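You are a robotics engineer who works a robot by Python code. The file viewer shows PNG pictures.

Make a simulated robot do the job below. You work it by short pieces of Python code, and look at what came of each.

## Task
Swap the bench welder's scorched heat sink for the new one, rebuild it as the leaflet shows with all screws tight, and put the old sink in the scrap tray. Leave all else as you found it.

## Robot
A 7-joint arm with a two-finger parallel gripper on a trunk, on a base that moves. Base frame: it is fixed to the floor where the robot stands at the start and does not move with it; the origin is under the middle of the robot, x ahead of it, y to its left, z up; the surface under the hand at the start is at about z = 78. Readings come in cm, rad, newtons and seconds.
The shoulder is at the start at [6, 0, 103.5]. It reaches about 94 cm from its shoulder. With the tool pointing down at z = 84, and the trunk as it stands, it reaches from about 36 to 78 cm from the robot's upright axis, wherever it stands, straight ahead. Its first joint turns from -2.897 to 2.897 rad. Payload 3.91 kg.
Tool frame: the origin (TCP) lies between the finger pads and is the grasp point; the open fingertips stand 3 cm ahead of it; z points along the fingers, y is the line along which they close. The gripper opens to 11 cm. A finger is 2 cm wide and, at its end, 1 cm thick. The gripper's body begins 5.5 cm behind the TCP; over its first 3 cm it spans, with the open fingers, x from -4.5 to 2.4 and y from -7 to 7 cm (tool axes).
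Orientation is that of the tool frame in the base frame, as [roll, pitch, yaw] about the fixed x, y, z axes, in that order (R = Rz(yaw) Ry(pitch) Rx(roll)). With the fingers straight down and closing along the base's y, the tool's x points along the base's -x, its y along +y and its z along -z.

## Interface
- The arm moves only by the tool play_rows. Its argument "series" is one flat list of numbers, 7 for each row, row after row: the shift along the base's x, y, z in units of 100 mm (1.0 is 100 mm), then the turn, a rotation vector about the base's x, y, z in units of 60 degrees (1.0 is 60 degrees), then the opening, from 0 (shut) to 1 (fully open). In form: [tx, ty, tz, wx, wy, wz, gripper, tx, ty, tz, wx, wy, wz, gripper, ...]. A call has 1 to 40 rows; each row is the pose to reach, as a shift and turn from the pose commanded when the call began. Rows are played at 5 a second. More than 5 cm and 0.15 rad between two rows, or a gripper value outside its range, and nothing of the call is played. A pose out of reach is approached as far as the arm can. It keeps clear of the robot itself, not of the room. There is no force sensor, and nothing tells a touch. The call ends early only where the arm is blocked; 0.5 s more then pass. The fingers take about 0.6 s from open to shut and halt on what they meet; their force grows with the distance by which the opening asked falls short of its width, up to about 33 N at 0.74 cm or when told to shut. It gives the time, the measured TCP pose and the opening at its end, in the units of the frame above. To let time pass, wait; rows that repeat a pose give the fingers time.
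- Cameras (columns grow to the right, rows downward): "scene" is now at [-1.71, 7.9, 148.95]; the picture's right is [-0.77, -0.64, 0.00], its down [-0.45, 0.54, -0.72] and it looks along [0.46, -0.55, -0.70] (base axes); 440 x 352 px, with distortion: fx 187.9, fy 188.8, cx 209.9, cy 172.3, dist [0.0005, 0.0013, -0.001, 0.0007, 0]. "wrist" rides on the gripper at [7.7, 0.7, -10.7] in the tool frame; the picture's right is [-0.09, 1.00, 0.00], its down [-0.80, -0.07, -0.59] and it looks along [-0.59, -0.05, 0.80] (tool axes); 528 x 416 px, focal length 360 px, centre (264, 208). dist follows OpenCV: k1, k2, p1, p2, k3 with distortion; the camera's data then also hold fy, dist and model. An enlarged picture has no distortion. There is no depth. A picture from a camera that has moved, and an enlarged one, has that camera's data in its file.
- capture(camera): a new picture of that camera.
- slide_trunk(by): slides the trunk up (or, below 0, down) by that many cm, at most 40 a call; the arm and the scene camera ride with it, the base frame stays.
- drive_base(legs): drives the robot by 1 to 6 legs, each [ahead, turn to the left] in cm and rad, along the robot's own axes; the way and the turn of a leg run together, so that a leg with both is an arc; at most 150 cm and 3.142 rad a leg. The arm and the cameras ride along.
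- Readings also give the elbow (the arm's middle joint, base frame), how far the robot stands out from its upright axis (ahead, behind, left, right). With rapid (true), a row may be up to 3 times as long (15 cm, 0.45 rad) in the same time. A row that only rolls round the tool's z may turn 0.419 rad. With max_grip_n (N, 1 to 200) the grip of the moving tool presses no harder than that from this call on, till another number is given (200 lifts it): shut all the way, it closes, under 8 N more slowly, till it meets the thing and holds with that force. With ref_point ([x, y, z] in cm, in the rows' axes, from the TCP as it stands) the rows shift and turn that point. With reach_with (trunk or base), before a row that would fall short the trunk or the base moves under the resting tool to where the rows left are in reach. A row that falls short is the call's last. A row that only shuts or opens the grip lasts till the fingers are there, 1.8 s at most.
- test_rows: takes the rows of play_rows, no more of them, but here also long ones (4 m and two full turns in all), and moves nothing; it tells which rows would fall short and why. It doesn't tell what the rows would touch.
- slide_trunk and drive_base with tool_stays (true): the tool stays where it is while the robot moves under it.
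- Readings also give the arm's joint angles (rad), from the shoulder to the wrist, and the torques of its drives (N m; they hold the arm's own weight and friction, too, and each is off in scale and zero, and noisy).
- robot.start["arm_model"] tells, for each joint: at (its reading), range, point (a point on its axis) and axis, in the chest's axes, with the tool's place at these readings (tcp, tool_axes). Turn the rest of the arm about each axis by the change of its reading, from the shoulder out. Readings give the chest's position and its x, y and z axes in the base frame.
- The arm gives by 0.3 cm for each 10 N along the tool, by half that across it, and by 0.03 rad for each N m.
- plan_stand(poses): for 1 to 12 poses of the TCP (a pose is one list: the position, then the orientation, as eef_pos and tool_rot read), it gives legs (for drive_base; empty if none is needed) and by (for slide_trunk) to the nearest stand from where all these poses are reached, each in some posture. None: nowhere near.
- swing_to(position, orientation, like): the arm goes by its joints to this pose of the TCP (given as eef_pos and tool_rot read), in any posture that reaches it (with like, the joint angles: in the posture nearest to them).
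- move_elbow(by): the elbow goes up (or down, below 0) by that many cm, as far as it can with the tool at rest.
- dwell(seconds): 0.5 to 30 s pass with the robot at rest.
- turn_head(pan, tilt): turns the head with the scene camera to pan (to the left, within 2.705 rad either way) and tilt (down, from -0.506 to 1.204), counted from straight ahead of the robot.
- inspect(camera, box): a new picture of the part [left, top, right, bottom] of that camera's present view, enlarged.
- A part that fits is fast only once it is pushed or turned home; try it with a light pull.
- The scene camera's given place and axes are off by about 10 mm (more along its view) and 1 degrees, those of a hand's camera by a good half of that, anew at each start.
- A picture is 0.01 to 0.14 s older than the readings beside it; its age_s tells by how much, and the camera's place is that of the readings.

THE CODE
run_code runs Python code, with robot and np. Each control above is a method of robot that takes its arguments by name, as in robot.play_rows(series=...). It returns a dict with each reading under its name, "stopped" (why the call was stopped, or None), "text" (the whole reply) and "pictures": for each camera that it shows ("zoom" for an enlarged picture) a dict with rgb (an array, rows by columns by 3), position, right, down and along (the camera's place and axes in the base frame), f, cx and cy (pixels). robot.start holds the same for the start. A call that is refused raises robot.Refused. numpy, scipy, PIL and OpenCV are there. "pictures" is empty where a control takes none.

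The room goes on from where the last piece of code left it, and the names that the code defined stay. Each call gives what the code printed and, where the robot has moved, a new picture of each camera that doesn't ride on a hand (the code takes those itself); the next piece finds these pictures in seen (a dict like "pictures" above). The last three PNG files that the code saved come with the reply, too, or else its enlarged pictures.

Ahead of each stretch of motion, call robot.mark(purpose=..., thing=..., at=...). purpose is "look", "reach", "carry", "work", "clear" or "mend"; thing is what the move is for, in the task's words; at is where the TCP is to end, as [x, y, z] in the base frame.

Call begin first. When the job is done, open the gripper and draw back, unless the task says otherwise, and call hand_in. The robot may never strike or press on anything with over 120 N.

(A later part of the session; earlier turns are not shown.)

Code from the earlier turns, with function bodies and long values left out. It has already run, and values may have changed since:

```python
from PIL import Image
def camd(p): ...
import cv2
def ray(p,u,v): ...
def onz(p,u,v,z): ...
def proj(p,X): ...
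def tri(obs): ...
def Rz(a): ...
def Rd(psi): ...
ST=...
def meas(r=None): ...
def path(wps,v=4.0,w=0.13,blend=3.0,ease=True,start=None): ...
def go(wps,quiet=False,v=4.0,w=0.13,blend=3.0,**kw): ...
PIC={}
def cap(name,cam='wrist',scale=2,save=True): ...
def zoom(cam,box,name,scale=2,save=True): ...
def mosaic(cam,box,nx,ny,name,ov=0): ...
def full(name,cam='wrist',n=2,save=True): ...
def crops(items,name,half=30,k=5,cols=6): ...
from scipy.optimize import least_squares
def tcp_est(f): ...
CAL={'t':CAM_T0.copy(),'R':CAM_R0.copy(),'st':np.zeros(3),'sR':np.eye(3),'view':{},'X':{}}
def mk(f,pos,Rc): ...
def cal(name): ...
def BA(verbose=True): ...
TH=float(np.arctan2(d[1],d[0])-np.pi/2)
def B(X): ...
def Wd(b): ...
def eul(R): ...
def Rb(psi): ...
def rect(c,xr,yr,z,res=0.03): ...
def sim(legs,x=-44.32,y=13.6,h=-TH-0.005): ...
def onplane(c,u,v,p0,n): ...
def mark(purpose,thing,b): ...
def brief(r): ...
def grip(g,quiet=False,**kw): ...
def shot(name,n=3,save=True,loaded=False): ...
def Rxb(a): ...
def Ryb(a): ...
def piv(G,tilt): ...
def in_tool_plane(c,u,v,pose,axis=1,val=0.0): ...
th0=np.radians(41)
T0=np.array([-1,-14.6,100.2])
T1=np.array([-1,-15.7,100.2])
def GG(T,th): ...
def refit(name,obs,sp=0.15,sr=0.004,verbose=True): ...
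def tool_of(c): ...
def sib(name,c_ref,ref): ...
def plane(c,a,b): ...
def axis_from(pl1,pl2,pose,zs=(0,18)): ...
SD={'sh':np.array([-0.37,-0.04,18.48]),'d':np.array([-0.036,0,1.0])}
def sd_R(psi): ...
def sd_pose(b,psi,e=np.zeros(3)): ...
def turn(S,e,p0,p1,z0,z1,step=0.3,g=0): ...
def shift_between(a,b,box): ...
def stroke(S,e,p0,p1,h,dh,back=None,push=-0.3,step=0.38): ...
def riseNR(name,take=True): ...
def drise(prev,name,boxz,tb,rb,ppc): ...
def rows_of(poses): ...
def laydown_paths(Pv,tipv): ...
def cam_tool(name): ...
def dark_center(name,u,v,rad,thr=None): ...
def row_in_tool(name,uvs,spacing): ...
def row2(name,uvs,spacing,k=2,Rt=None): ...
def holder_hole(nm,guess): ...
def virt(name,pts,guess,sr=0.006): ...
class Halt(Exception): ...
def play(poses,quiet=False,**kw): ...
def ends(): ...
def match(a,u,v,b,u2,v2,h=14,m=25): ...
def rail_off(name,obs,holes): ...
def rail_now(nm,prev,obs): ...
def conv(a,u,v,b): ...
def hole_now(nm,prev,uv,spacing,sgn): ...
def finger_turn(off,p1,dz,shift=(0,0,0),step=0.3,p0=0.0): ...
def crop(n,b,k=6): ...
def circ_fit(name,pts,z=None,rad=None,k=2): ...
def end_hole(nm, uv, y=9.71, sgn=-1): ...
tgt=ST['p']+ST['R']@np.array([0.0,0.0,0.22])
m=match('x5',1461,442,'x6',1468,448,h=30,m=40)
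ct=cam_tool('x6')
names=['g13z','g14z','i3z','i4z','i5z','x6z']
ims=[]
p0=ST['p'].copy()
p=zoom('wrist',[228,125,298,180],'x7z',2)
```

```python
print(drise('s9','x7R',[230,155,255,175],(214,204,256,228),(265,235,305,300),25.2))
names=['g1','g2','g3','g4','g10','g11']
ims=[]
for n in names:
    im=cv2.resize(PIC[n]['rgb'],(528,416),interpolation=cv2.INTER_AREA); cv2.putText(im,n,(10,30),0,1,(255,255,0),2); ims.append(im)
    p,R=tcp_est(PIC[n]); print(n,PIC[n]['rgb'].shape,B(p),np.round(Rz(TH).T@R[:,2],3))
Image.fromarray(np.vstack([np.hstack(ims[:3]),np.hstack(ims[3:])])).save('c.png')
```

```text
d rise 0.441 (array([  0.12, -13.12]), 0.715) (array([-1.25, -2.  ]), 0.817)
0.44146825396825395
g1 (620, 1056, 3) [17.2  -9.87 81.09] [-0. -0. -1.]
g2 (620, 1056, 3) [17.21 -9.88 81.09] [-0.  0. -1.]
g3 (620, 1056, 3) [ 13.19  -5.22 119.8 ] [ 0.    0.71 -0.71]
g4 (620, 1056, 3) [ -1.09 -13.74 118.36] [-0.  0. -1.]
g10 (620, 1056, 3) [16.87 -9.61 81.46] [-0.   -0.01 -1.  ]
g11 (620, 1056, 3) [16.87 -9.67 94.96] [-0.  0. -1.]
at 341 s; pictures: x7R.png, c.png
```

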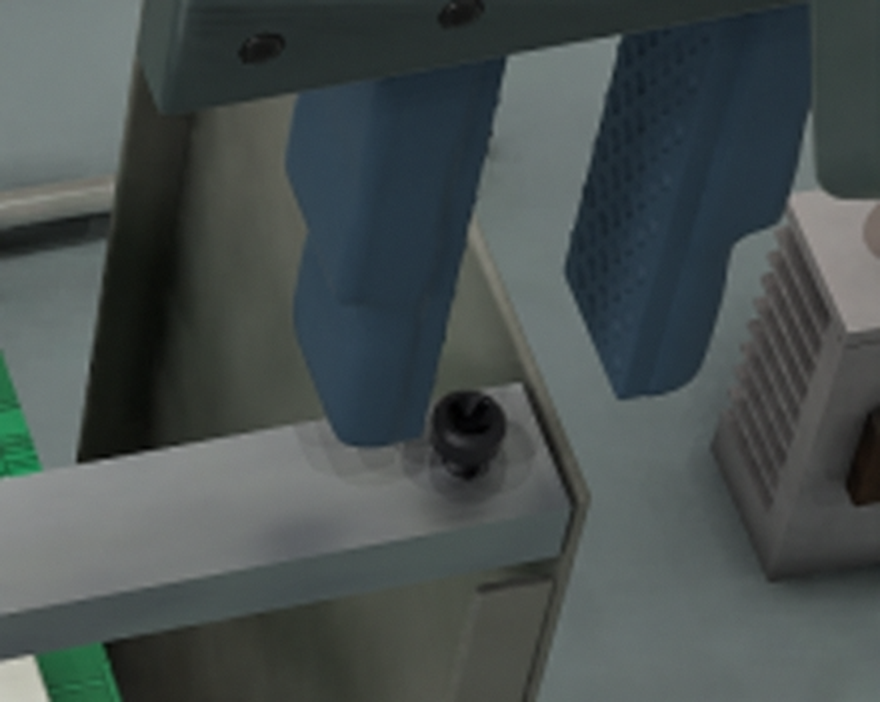

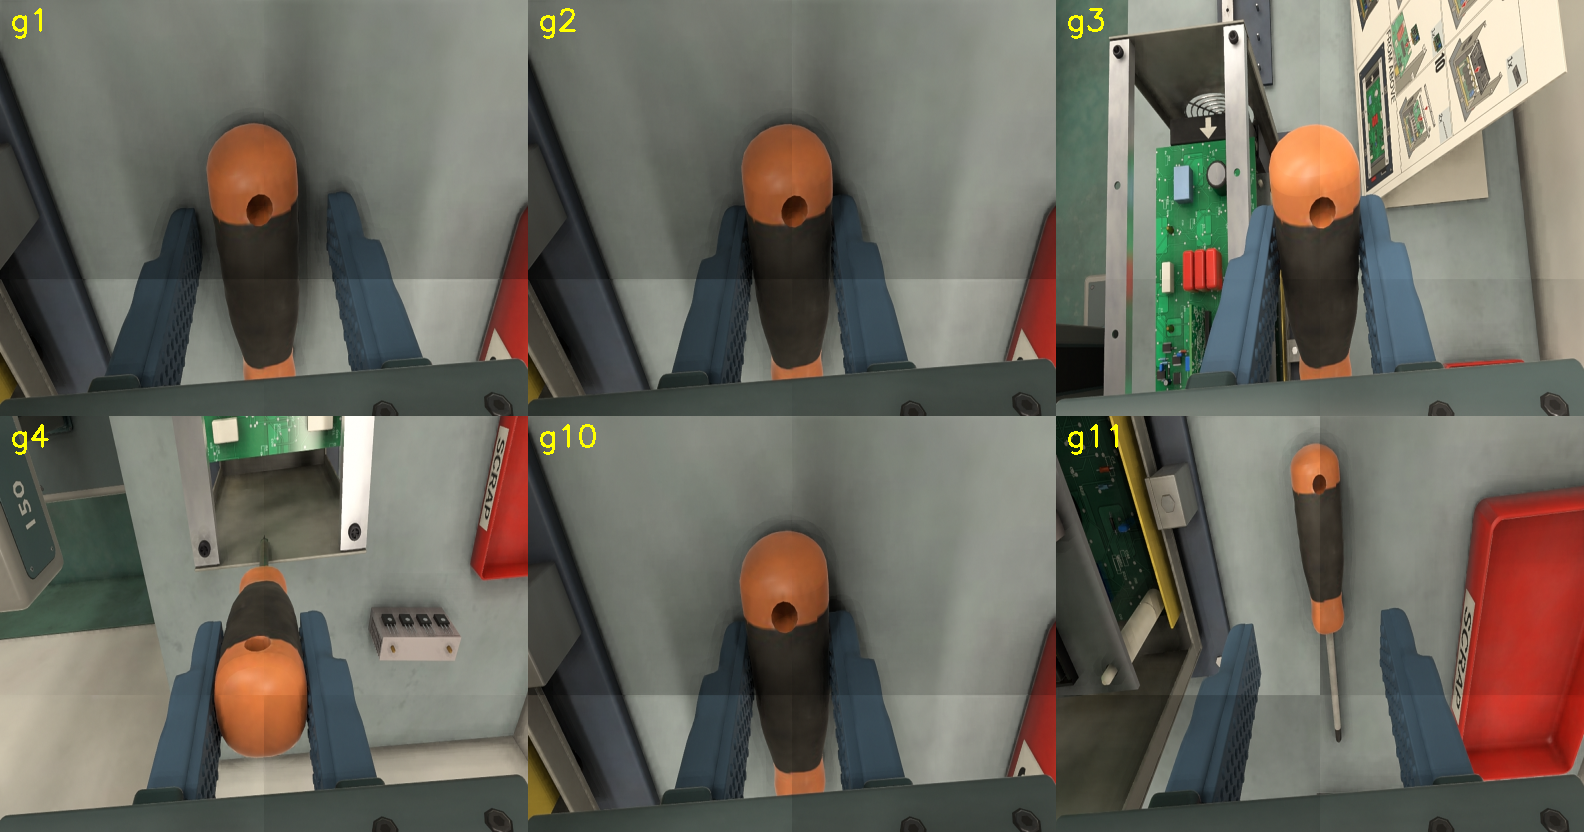

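```python
c=cal('x3'); print('tip x3',B(onz(c,583,665,78.0)))
for n,uvh,uvb in [('g1',(260,210),(252,124)),('g2',(794-528,211),(787-528,125)),('g10',(784-528,617-416),(785-528,531-416)),('g11',(1319-1056,484-416),(1315-1056,444-416))]:
    c=cal(n); kx=PIC[n]['rgb'].shape[1]/528; ky=PIC[n]['rgb'].shape[0]/416
    print(n,'hole',B(onz(c,uvh[0]*kx,uvh[1]*ky,81.0)),'butt',B(onz(c,uvb[0]*kx,uvb[1]*ky,79.8)))
c=cal('g11'); print('tip g11',B(onz(c,(1338-1056)*2,(742-416)*620/416,78.0)), 'neck',B(onz(c,(1329-1056)*2,(632-416)*620/416,78.9)))
p=zoom('scene',[200,120,290,190],'x7s',2)
```

```text
tip x3 [ 17.21 -26.42  78.  ]
g1 hole [17.34 -7.67 81.  ] butt [17.25 -5.92 79.8 ]
g2 hole [17.55 -7.72 81.  ] butt [17.49 -5.97 79.8 ]
g10 hole [16.88 -7.33 81.  ] butt [17.09 -5.57 79.8 ]
g11 hole [17.08 -7.39 81.  ] butt [16.98 -5.85 79.8 ]
tip g11 [ 17.07 -26.75  78.  ] neck [ 16.98 -16.62  78.9 ]
at 341 s; pictures: x7s.png
```

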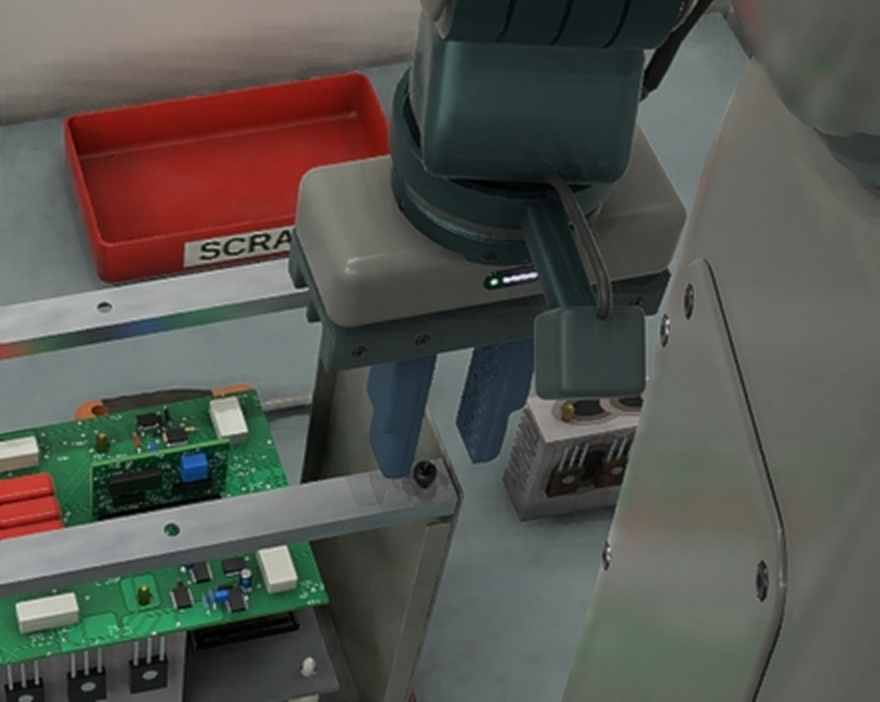

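```python
mark('reach','screwdriver',[17.05,-9.5,81.1])
psi=-np.pi/2+0.005
r=go([(Wd([-4.5,-14.5,111.5]),Rb(-0.1),0.3,3),(Wd([16.95,-9.6,111]),Rb(-1.25),0.5),(Wd([16.95,-9.6,99]),Rb(psi),0.5),(Wd([16.95,-9.6,84]),None,0.5),(Wd([16.95,-9.6,81.25]),None,0.5,1.5)],blend=4,w=0.14)
shot('y1',n=2)
```

```text
t 345.0 bench [17.12 -9.53 81.31] err [0.17 0.07 0.06] rerr [2. 5. 1.] w 5.48 stopped None
   q [-0.442, 1.138, -0.695, 1.702, 1.059, 0.733, 0.745] tau [0.62, -21.11, -5.28, -3.64, 0.07, -0.03, -0.05] elbow [ -2.15   6.33 126.62]
at 345 s; pictures: scene, y1.png
```

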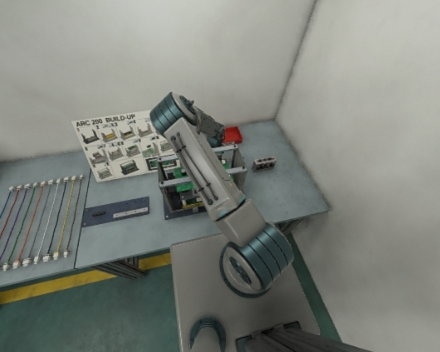

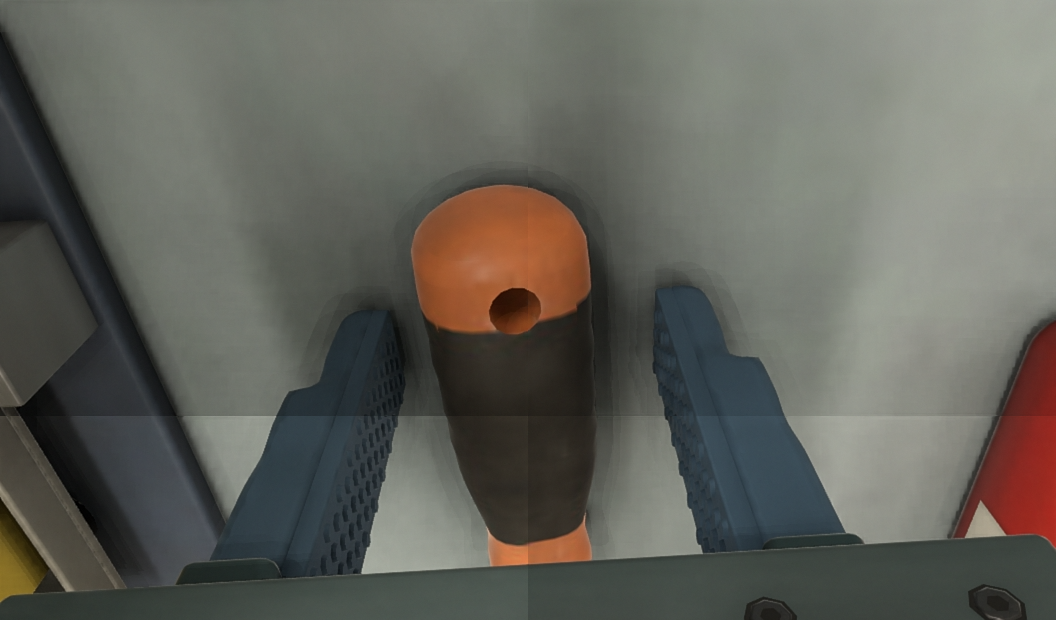

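```python
p0=ST['p']+Rz(TH)@np.array([-0.2,0,-0.17])
r=play([(p0,ST['R'],0.4),(p0,ST['R'],0)],max_grip_n=10)
r=grip(0) if r['gripper_width']>3.6 else r
shot('y2',n=2,save=False)
print(match('g2',532,314,'y2',532,314,h=40,m=30))
```

```text
t 346.8 bench [16.7  -9.52 81.19] err [-0.05  0.08  0.11] rerr [-0.  5.  1.] w 3.37 stopped None
   q [-0.442, 1.136, -0.691, 1.709, 1.063, 0.724, 0.74] tau [0.28, -21.61, -5.17, -3.31, -0.03, 0.17, -0.05] elbow [ -2.06   6.45 126.81]
(526.75, 312.0, 0.99)
at 347 s; pictures: scene, 937_zoom.png, 938_zoom.png, 939_zoom.png
```

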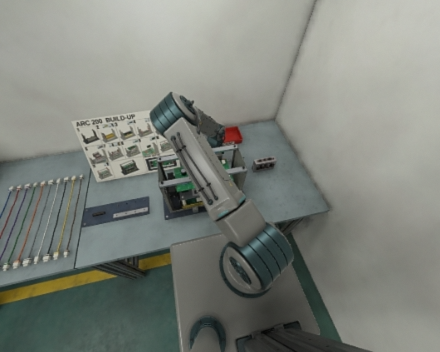

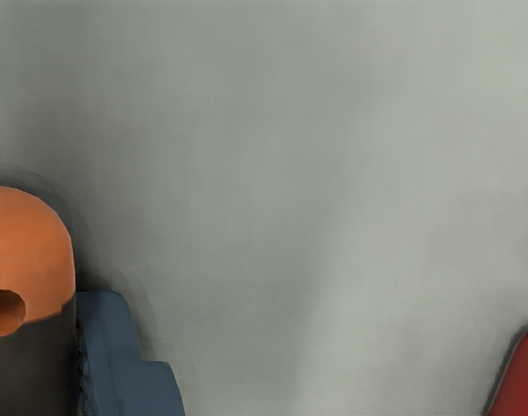

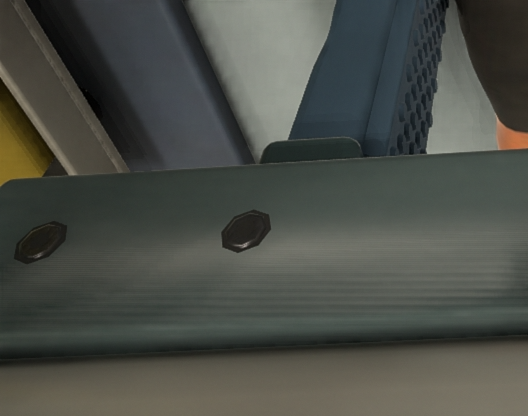

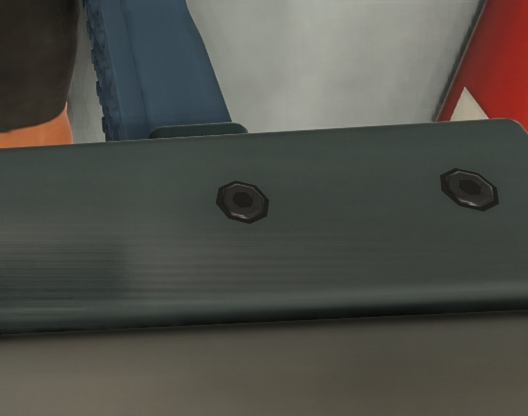

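```python
mark('carry','screwdriver',list(B(piv(GG(T0+[0,0.6,5.5],th0),np.pi/4)[0])))
p0=ST['p'].copy()
wps=[(p0+[0,0,4],None,0,2.5),piv([16,-7,110],0.5)+(0,),piv([13,-3.5,119],np.pi/4)+(0,),piv(GG(T0+[0,0.6,5.5],th0),np.pi/4)+(0,3)]
ps=path(wps,blend=4)
print(robot.test_rows(series=rows_of(ps))['text'][:300])
r=play(ps)
shot('y3',n=2,save=False); print(match('g3',532,316,'y3',527,312,h=40,m=30))
p=zoom('scene',[205,110,275,185],'y3s',2); p['cam']='scene'
```

```text
every row is in reach
t 350.7 bench [ -1.06  -4.18 119.46] err [-0.06  0.07 -0.05] rerr [-4. -3. -2.] w 3.33 stopped None
   q [-0.422, 0.068, -0.784, 2.145, 0.789, 1.372, 0.873] tau [0.18, -7.97, -0.09, -7.2, 0.61, 0.66, 0.0] elbow [-29.34  -6.95 151.17]
(526.75, 312.5, 0.98)
at 351 s; pictures: scene, y3s.png
```

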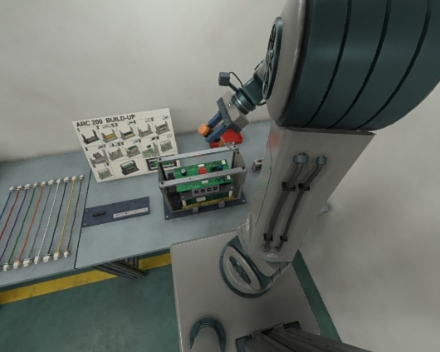

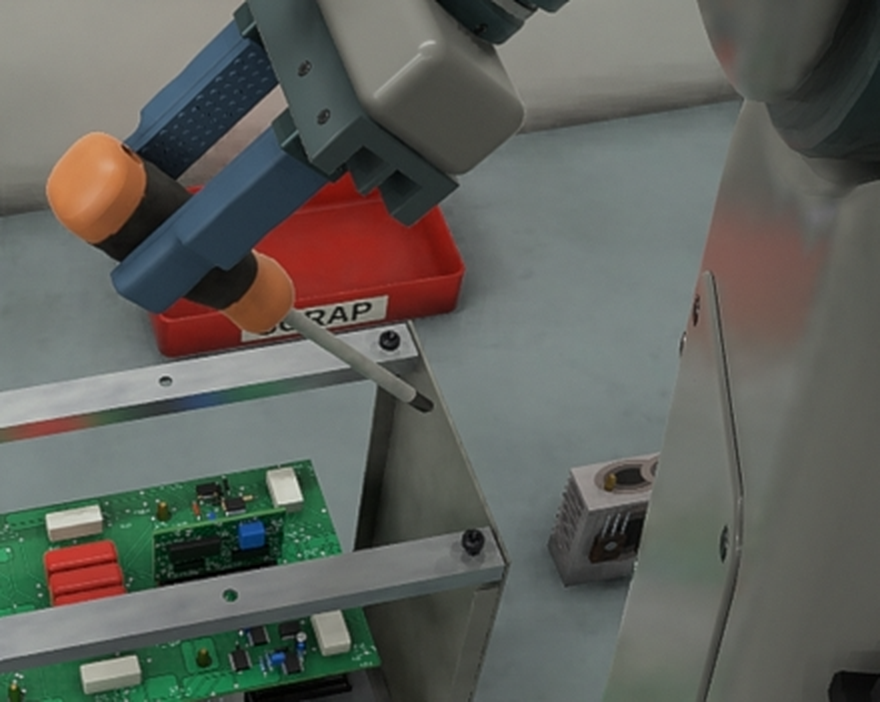

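```python
c=refit('y3s',[('holeN2',230/2,595/2),('holeF2',166/2,381/2),('scrFR',390/2,338/2)])
o,d=ray(c,433/2,409/2); ob=B(o); db=Rz(TH).T@d
for x in (-1.3,-1.06,-0.8):
    t=(x-ob[0])/db[0]; print(np.round(ob+t*db,2))
print('plan',T0+[0,0.6,5.5])
```

```text
y3s refit [0.05 0.07 0.01] [ 1.6 -1.1  1. ] res [0.5 0.5 0.4]
[ -1.3  -14.01 106.25]
[ -1.06 -14.12 105.94]
[ -0.8  -14.24 105.61]
plan [ -1.  -14.  105.7]
at 351 s; pictures: none, as the robot has not moved
```

```python
mark('work','screwdriver, swivel it in line with the fingers',[-1,-15.2,118.5])
wps=[piv(GG(T0,th0),np.pi/4)+(0,2.5),piv(GG(T1,th0),np.pi/4)+(0,1.2)]
for f in np.linspace(0,1,8)[1:]:
    wps.append(piv(GG(T1,th0+(np.radians(6)-th0)*f),np.pi/4*(1-f))+(0,1.8))
wps+=[(Wd([-1,-16.05,118.5]),Rb(-np.pi/2),0,1.0),(Wd([-1,-15.2,118.6]),Rb(-np.pi/2),0,1.0)]
ps=path(wps,blend=0.4,w=0.1)
ps=ps
print(len(ps),[np.round(B(p[0]),2) for p in ps[-7:]])
# make sure the farthest point is a row of its own
k=int(np.argmin([B(p[0])[1] for p in ps])); ps[k]=(Wd([-1,-16.05,118.5]),Rb(-np.pi/2),0)
r=play(ps)
p=zoom('wrist',[230,50,300,105],'y4z',2); p['cam']='wrist'
p=zoom('scene',[205,110,275,185],'y4s',2); p['cam']='scene'
```

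```text
16 [array([ -1.  , -11.65, 117.96]), array([ -1.  , -12.71, 118.27]), array([ -1.  , -13.78, 118.47]), array([ -1.  , -14.76, 118.51]), array([ -1.  , -15.72, 118.5 ]), array([ -1.  , -15.51, 118.56]), array([ -1. , -15.2, 118.6])]
t 354.4 bench [ -0.91 -15.19 118.53] err [ 0.09  0.01 -0.07] rerr [-5. -5. -4.] w 3.13 stopped None
   q [-0.565, -0.047, -0.777, 2.077, -0.042, 1.094, 1.386] tau [-0.25, -5.6, 0.83, -7.97, 0.01, 0.0, 0.02] elbow [-33.39  -8.54 151.56]
at 354 s; pictures: scene, y4z.png, y4s.png
```

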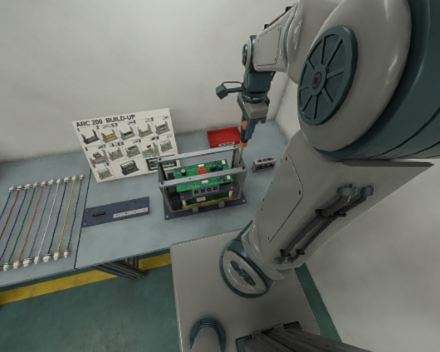

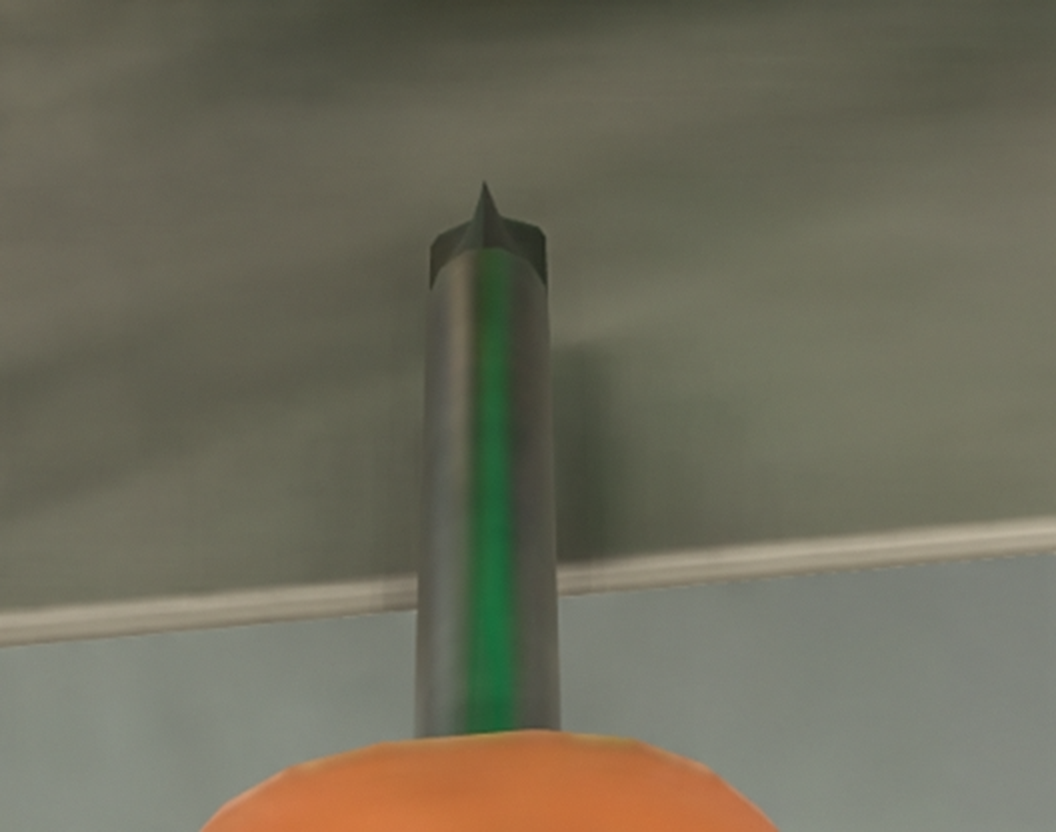

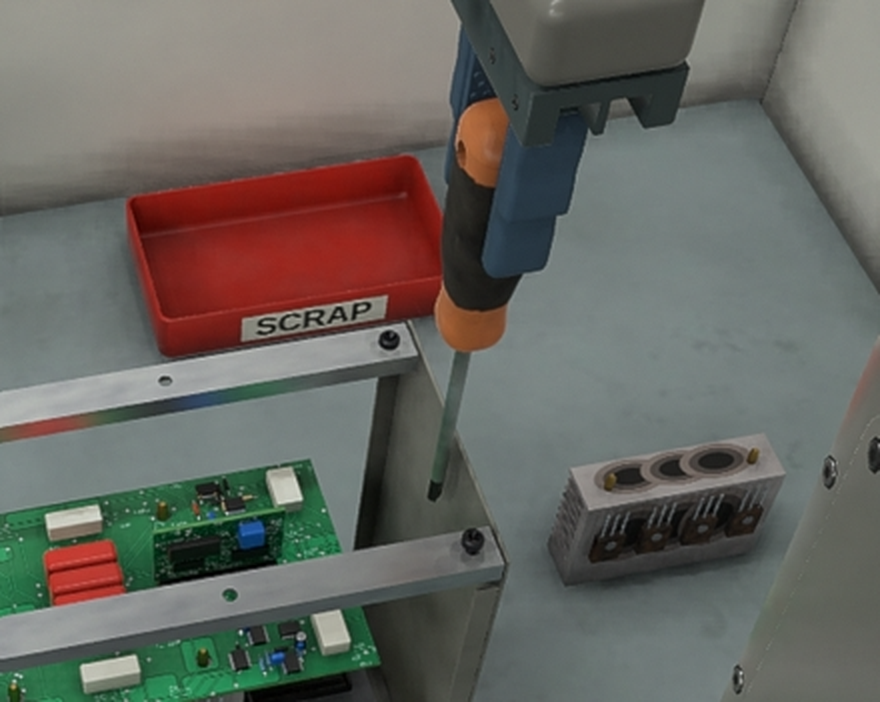

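```python
p0=B(ST['p'])
mark('carry','screwdriver to the right rail screw',[-5.5,-14.69,122.8])
r=play([(ST['p'],ST['R'],0)]+path([(Wd(p0+[0,0.6,4.6]),None,0,2)]),max_grip_n=200)
p=zoom('wrist',[230,50,300,105],'y5z',2); p['cam']='wrist'
p=zoom('scene',[225,115,265,170],'y5s',3); p['cam']='scene'
ims=[]
for n in ['g4z','g5z','g6z','g9z']:
    im=PIC[n]['rgb'].copy(); cv2.putText(im,n+' %.0f %.0f %.0f'%(PIC[n]['f'],PIC[n]['cx'],PIC[n]['cy']),(10,30),0,0.8,(255,255,0),2); ims.append(cv2.resize(im,(528,416)))
Image.fromarray(np.vstack([np.hstack(ims[:2]),np.hstack(ims[2:])])).save('c.png'); print(PIC['y5z']['f'],PIC['y5z']['cx'],PIC['y5z']['cy'])
```

```text
t 355.9 bench [ -0.92 -14.6  123.26] err [0.08 0.   0.06] rerr [ 1.  2. -3.] w 3.1 stopped None
   q [-0.569, -0.098, -0.737, 1.977, -0.068, 1.237, 1.431] tau [0.48, -4.89, 0.52, -8.28, 0.08, -0.04, -0.07] elbow [-34.78  -9.63 151.47]
2713.9 256.5 1192.3
at 356 s; pictures: scene, y5z.png, y5s.png, c.png
```

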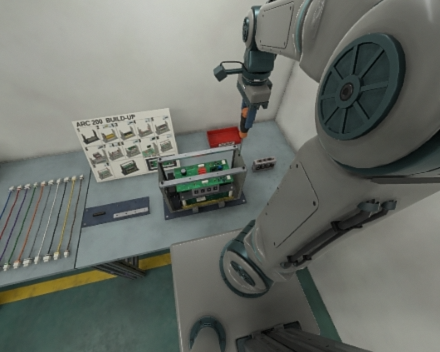

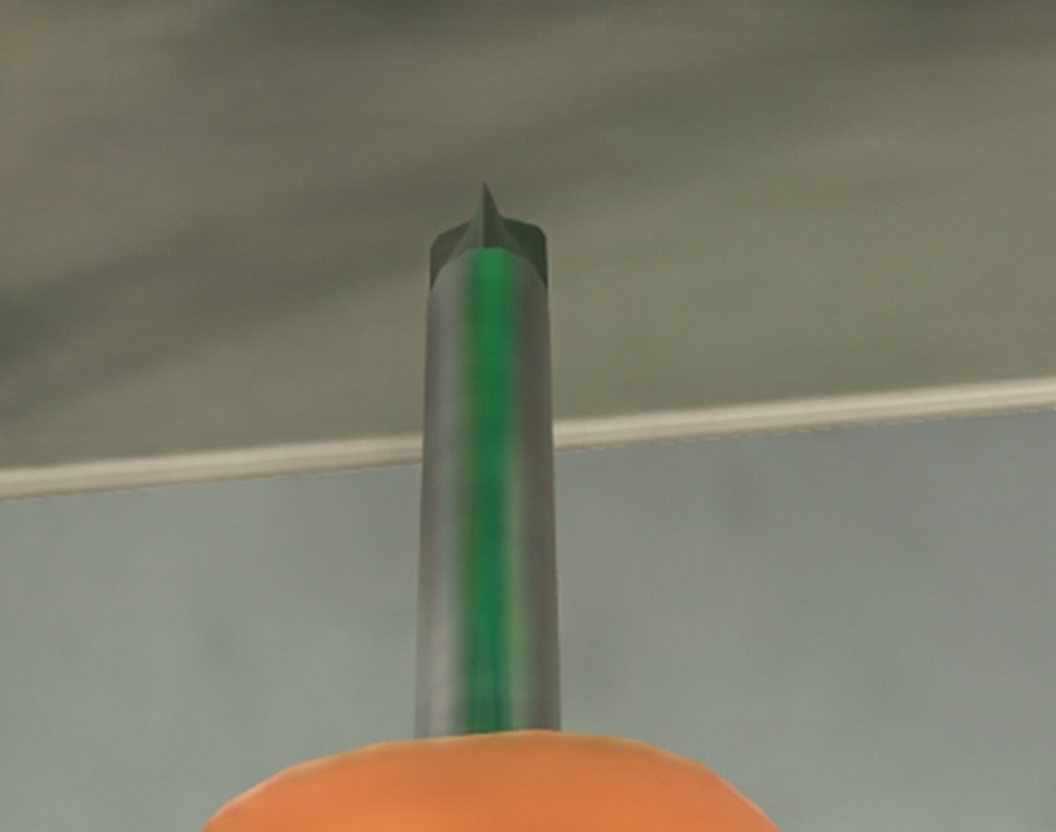

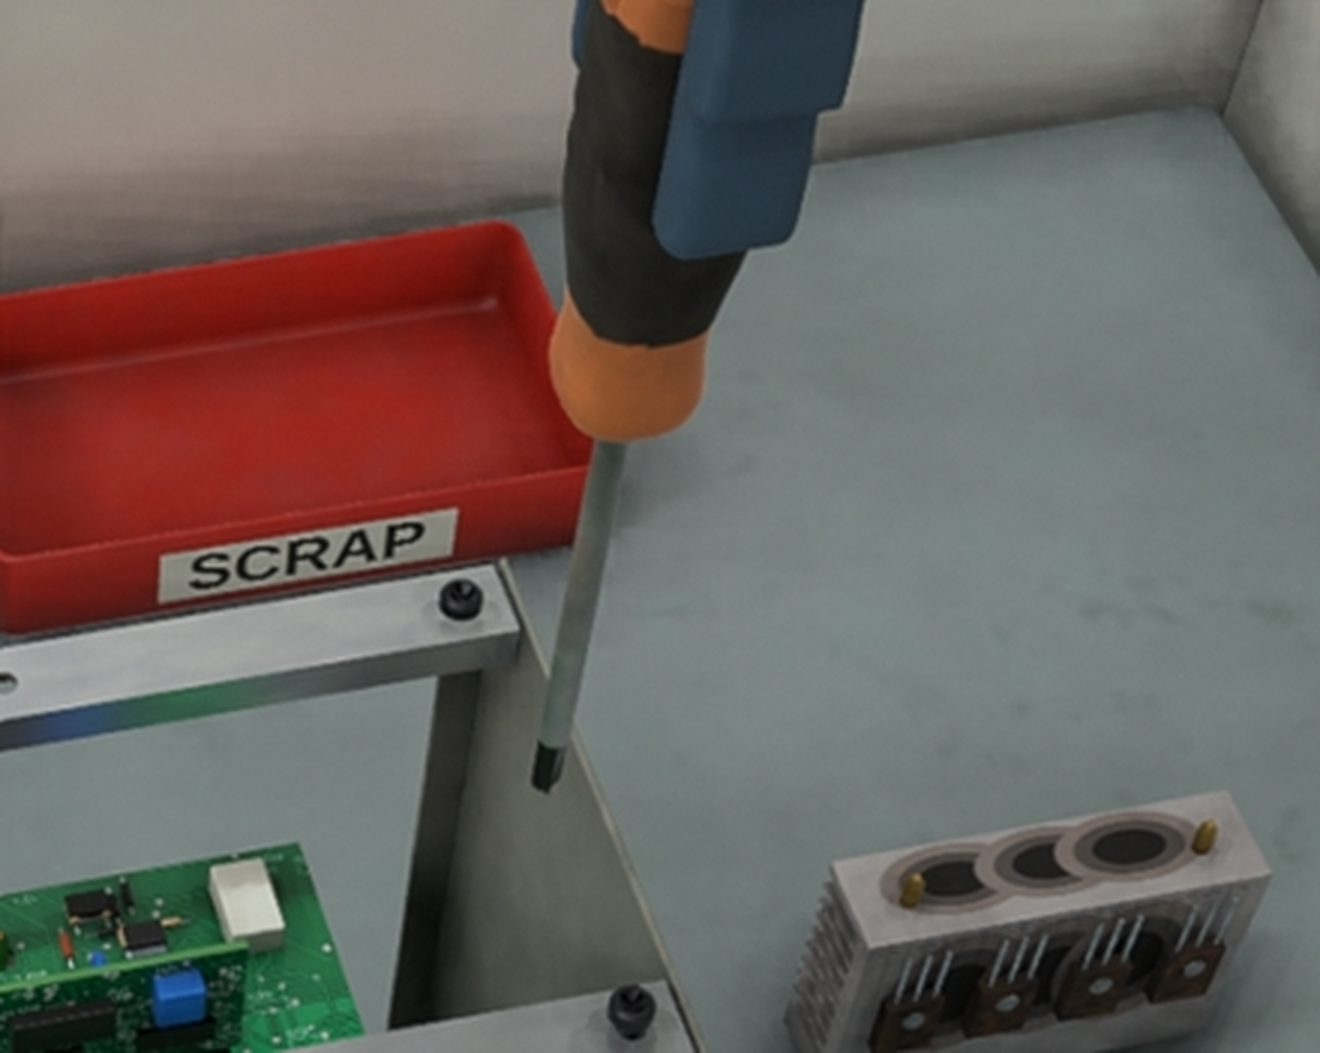

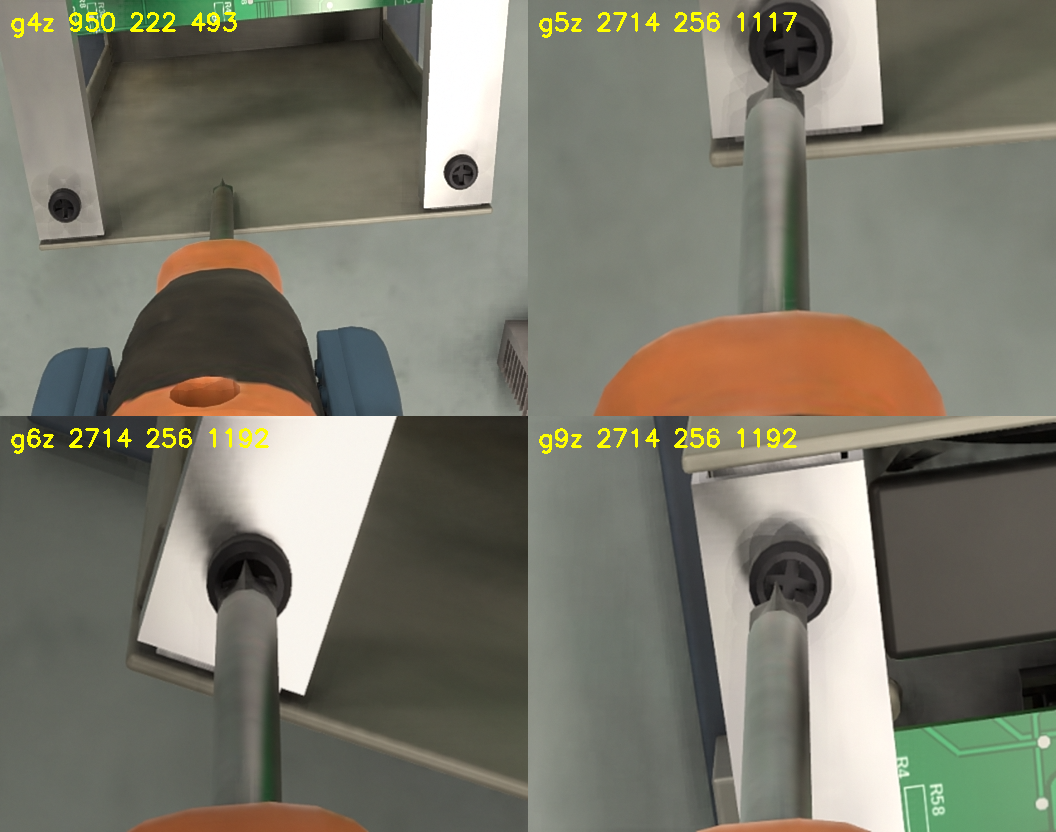

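```python
p=zoom('scene',[205,110,275,185],'y5t',2,save=False); p['cam']='scene'
c=refit('y5t',[('holeN2',230/2,595/2),('holeF2',165/2,381/2),('scrFR',389/2,338/2)])
cs=sib('y5s',c,'y5t')
pt,Rt=meas(); pe,Re=tcp_est(PIC['y5z']); print(B(pt),B(pe))
cw=mk(PIC['y5z'],pe+Re@CAL['t'],Re@CAL['R'])
X,res=tri([(cw,489/2,240/2),(cs,545.5/3,783/3)]); print('shoulder',B(X),np.round(Re.T@(X-pe),3),res)
X2,res=tri([(cw,489/2,272/2),(cs,551/3,741/3)]); print('black start',np.round(Re.T@(X2-pe),3),res)
ct=cam_tool('y5z')
for z in (18.3,18.48,18.6): print(z,np.round(onz(ct,489/2,240/2,z),3))
print('g5z',np.round(onz(cam_tool('g5z'),775-528,98,18.48),3),'g9z',np.round(onz(cam_tool('g9z'),778-528,611-416,18.41),3))
# neck of the handle: circle edge in the wrist picture, and the shaft in the scene picture
for nm,uv in [('y5z',(510/2,729/2)),('g5z',(782-528,310)),('g6z',(255,802-416))]: print(nm,np.round(onz(cam_tool(nm),*uv,8.3),3))
o,d=ray(cs,610/3,441/3); ot=Re.T@(o-pe); dt=Re.T@d; print('shaft top',np.round(ot+dt*(0-ot[1])/dt[1],3))
o,d=ray(cs,545.5/3,783/3); ot=Re.T@(o-pe); dt=Re.T@d; print('shaft end',np.round(ot+dt*(-0.05-ot[1])/dt[1],3))
```

```text
y5t refit [0.05 0.08 0.01] [ 1.7 -1.5 -0.1] res [0.7 0.6 0.5]
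[ -0.92 -14.6  123.26] [ -0.98 -14.44 123.18]
shoulder [ -0.98 -14.29 104.54] [ 0.11 -0.04 18.64] [np.float64(0.031018831450226828), np.float64(0.031018831450218578)]
black start [ 0.22 -0.03 17.41] [np.float64(0.036871510774955325), np.float64(0.03687151077497717)]
18.3 [ 0.17 -0.03 18.3 ]
18.48 [ 0.12 -0.04 18.48]
18.6 [ 0.09 -0.04 18.6 ]
g5z [-0.41 -0.06 18.48] g9z [-0.62 -0.04 18.41]
y5z [1.21 0.16 8.3 ]
g5z [1.06 0.14 8.3 ]
g6z [1.06 0.15 8.3 ]
shaft top [0.1  0.   9.54]
shaft end [ 0.15 -0.05 18.62]
at 356 s; pictures: 957_zoom.png
```

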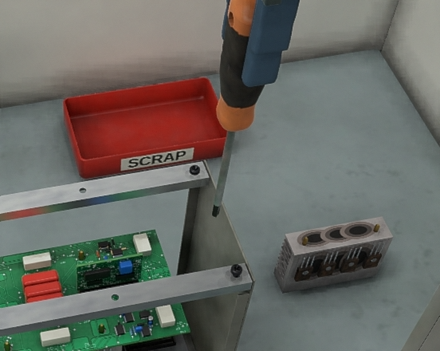

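```python
SD['sh']=np.array([0.11,-0.04,18.55]); SD['d']=np.array([0.0,-0.002,1.0])
SNR=np.array([-5.5,-14.69,103.0]); eR=np.array([0.05,0.1,0.0])
s0=B(ST['p']+ST['R']@SD['sh']); n=12; ps=[]
for k in range(1,n+1):
    t=k/n; e_=1.5/n; D=1-e_; x=(t*t/(2*e_) if t<e_ else (D-(1-t)**2/(2*e_) if t>1-e_ else t-e_/2))/D
    tgt=SNR+[0,0,1.35]-eR
    b=s0+(tgt-s0)*x+[0,0,0.5*np.sin(np.pi*x)]
    ps.append(sd_pose(b,-np.pi/2+(2.356+np.pi/2)*x)+(0,))
print(robot.test_rows(series=rows_of(ps))['text'][:300])
r=play(ps,rapid=True)
p=zoom('wrist',[230,40,300,95],'y6z',2); p['cam']='wrist'
p=zoom('scene',[230,155,255,175],'y6s',2); p['cam']='scene'
```

```text
every row is in reach
t 358.7 bench [ -5.57 -14.53 123.03] err [0.06 0.18 0.13] rerr [-3. -0.  1.] w 3.1 stopped None
   q [-1.354, -0.702, -1.035, 2.1, -0.593, 1.471, -1.84] tau [0.45, 7.43, 5.17, -7.58, -0.01, 0.08, 0.01] elbow [-37.04 -30.06 143.88]
at 359 s; pictures: scene, y6z.png, y6s.png
```

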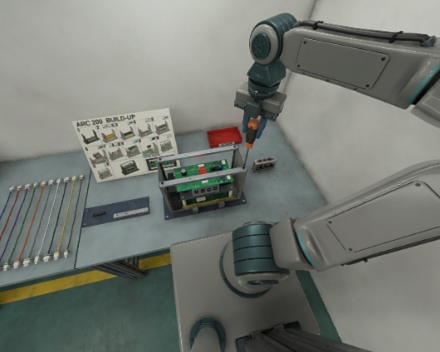

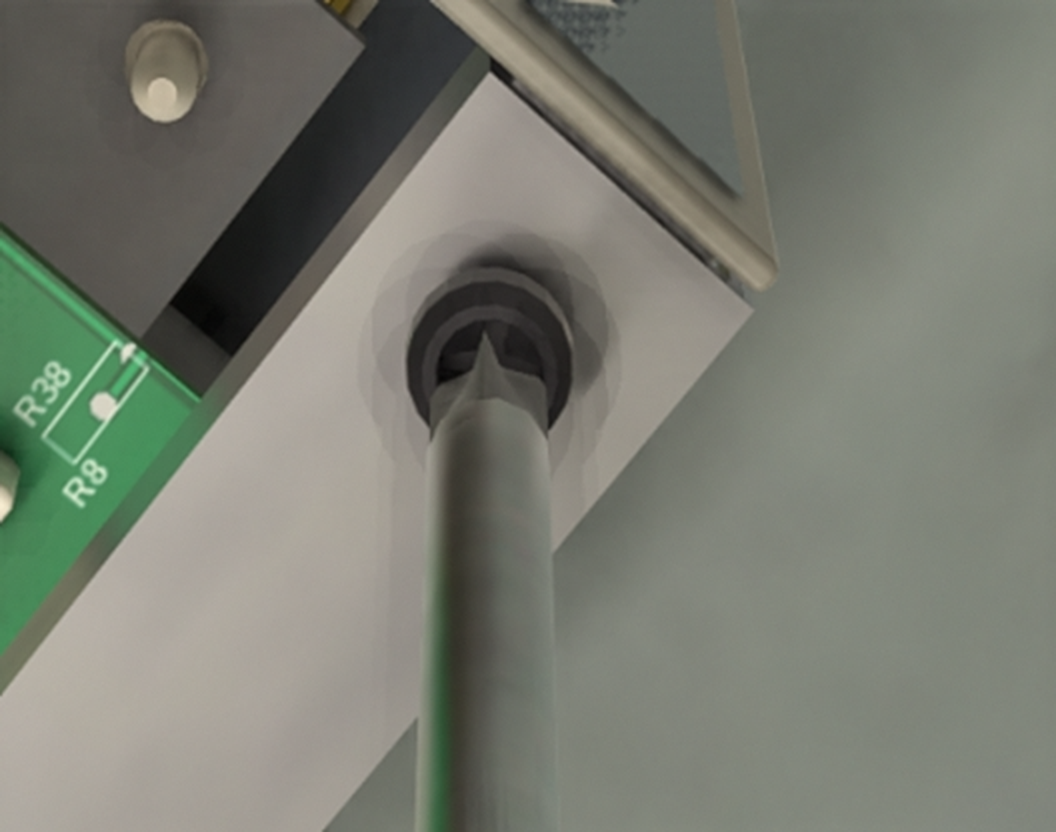

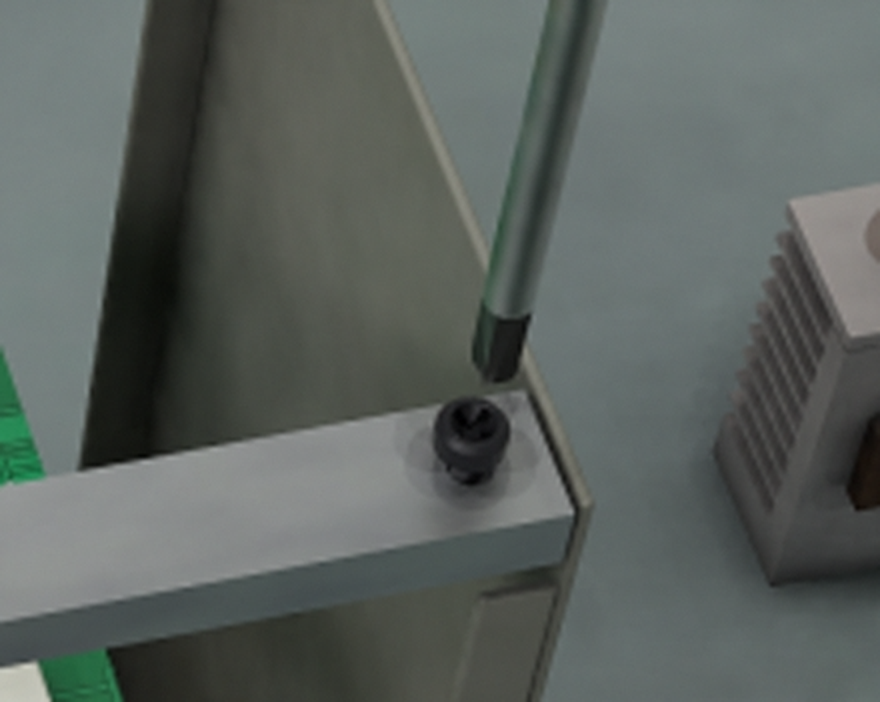

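```python
def tip_off(wn,sn,wh,wsh,sh_,ssh,S,ztop,k=2):
    """vector from the screw's head top to the blade shoulder (bench axes); pixel pairs in the k-times pictures"""
    pe,Re=tcp_est(PIC[wn]); cw=mk(PIC[wn],pe+Re@CAL['t'],Re@CAL['R']); cs=cal(sn); H=Wd([S[0],S[1],ztop])
    def res(x):
        a=(proj(cw,H+x)-proj(cw,H))-(np.array(wsh)-np.array(wh))/k
        b=(proj(cs,H+x)-proj(cs,H))-(np.array(ssh)-np.array(sh_))/k
        return np.concatenate([a/2.0,b/1.0])
    s=least_squares(res,np.zeros(3)); v=Rz(TH).T@s.x; print('shoulder - head',np.round(v,3),'res',np.round(s.fun,1))
    cmd=B(ST['p']+ST['R']@SD['sh']); e=np.array([S[0],S[1],ztop])+v-cmd; print('e',np.round(e,3)); return e
eR=tip_off('y6z','y6s',(489,369),(489,391),(474,421),(495,364),SNR,103.43)
```

```text
shoulder - head [ 0.09 -0.12  0.98] res [ 0.7 -0.2 -0.8 -0.3]
e [ 0.14 -0.03  0.06]
at 359 s; pictures: none, as the robot has not moved
```

```python
mark('work','right rail screw, tighten',[-5.5,-14.69,121.7])
eR=np.array([0.12,0.0,0.04]); h=0.43
ps=stroke(SNR,eR,2.356,-2.356,h,-0.06,push=-0.3)
r=play(ps[:3],rapid=True)
p=zoom('wrist',[230,40,300,95],'y7z',2); p['cam']='wrist'
p=zoom('scene',[230,155,255,175],'y7s',2); p['cam']='scene'
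```

```text
t 359.4 bench [ -5.75 -14.56 122.04] err [-0.05  0.05  0.4 ] rerr [-1. -2.  1.] w 3.1 stopped None
   q [-1.354, -0.702, -1.045, 2.122, -0.599, 1.447, -1.834] tau [-0.05, 7.54, 2.78, -3.17, -0.2, -0.26, -0.01] elbow [-37.04 -30.06 143.88]
at 359 s; pictures: scene, y7z.png, y7s.png
```

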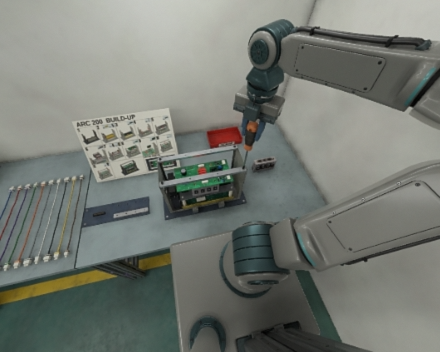

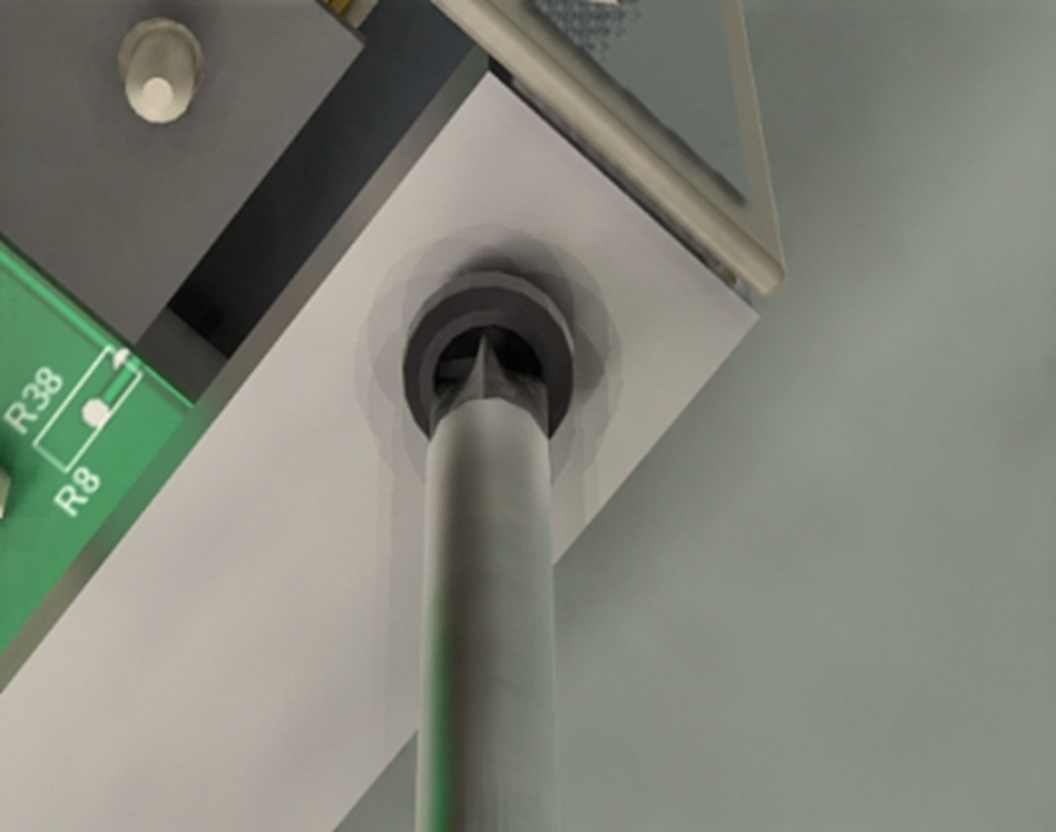

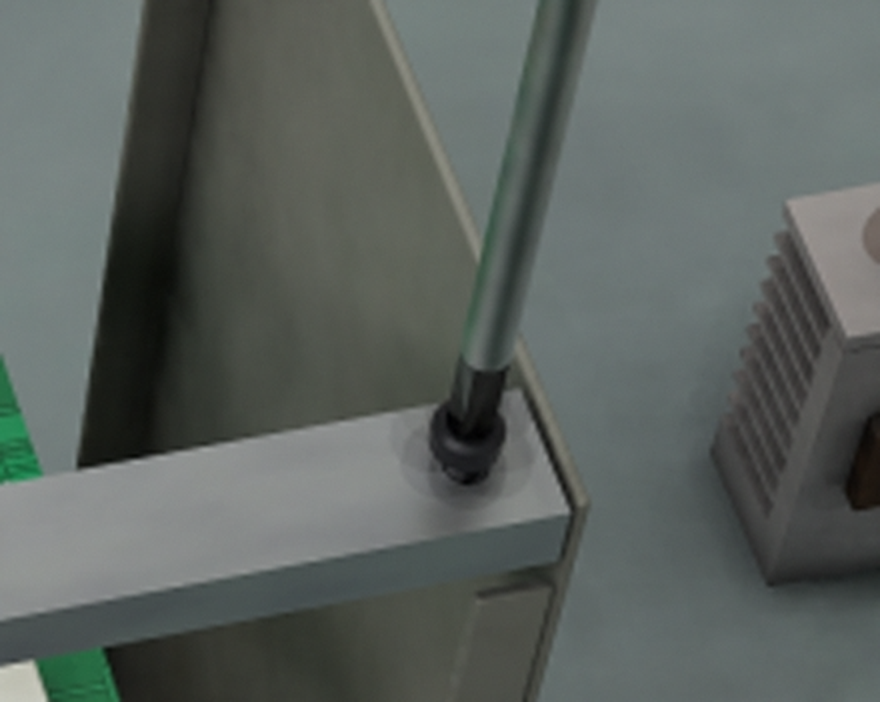

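```python
r=play(ps[3:],rapid=True)
p=zoom('wrist',[230,40,300,95],'y8z',2); p['cam']='wrist'
p=zoom('scene',[230,155,255,175],'y8s',2); p['cam']='scene'
def rise_R(nm): 
    a=shift_between(PIC['s9']['rgb'],PIC[nm]['rgb'],(210,229,256,248)); b=shift_between(PIC['s9']['rgb'],PIC[nm]['rgb'],(265,235,305,300)); print(nm,'rise',round(-(a[0][1]-b[0][1])/25.2,3),a,b)
for n in ['y6s','y7s','y8s']: rise_R(n)
```

```text
t 362.8 bench [ -5.64 -14.79 122.04] err [ 0.06 -0.02  0.46] rerr [-3.  5. -1.] w 3.1 stopped None
   q [-0.274, -0.204, -0.454, 2.121, -0.101, 1.208, 2.222] tau [0.48, -2.48, 1.01, -5.47, 0.12, -0.44, 0.0] elbow [-39.11  -9.7  151.47]
y6s rise 0.466 (array([ 2. , -8.5]), 0.873) (array([1.5 , 3.25]), 0.927)
y7s rise 0.451 (array([ 0.  , -8.75]), 0.872) (array([-0.5 ,  2.62]), 0.933)
y8s rise 0.392 (array([ 1.38, -8.75]), 0.89) (array([1.25, 1.12]), 0.937)
at 363 s; pictures: scene, y8z.png, y8s.png
```

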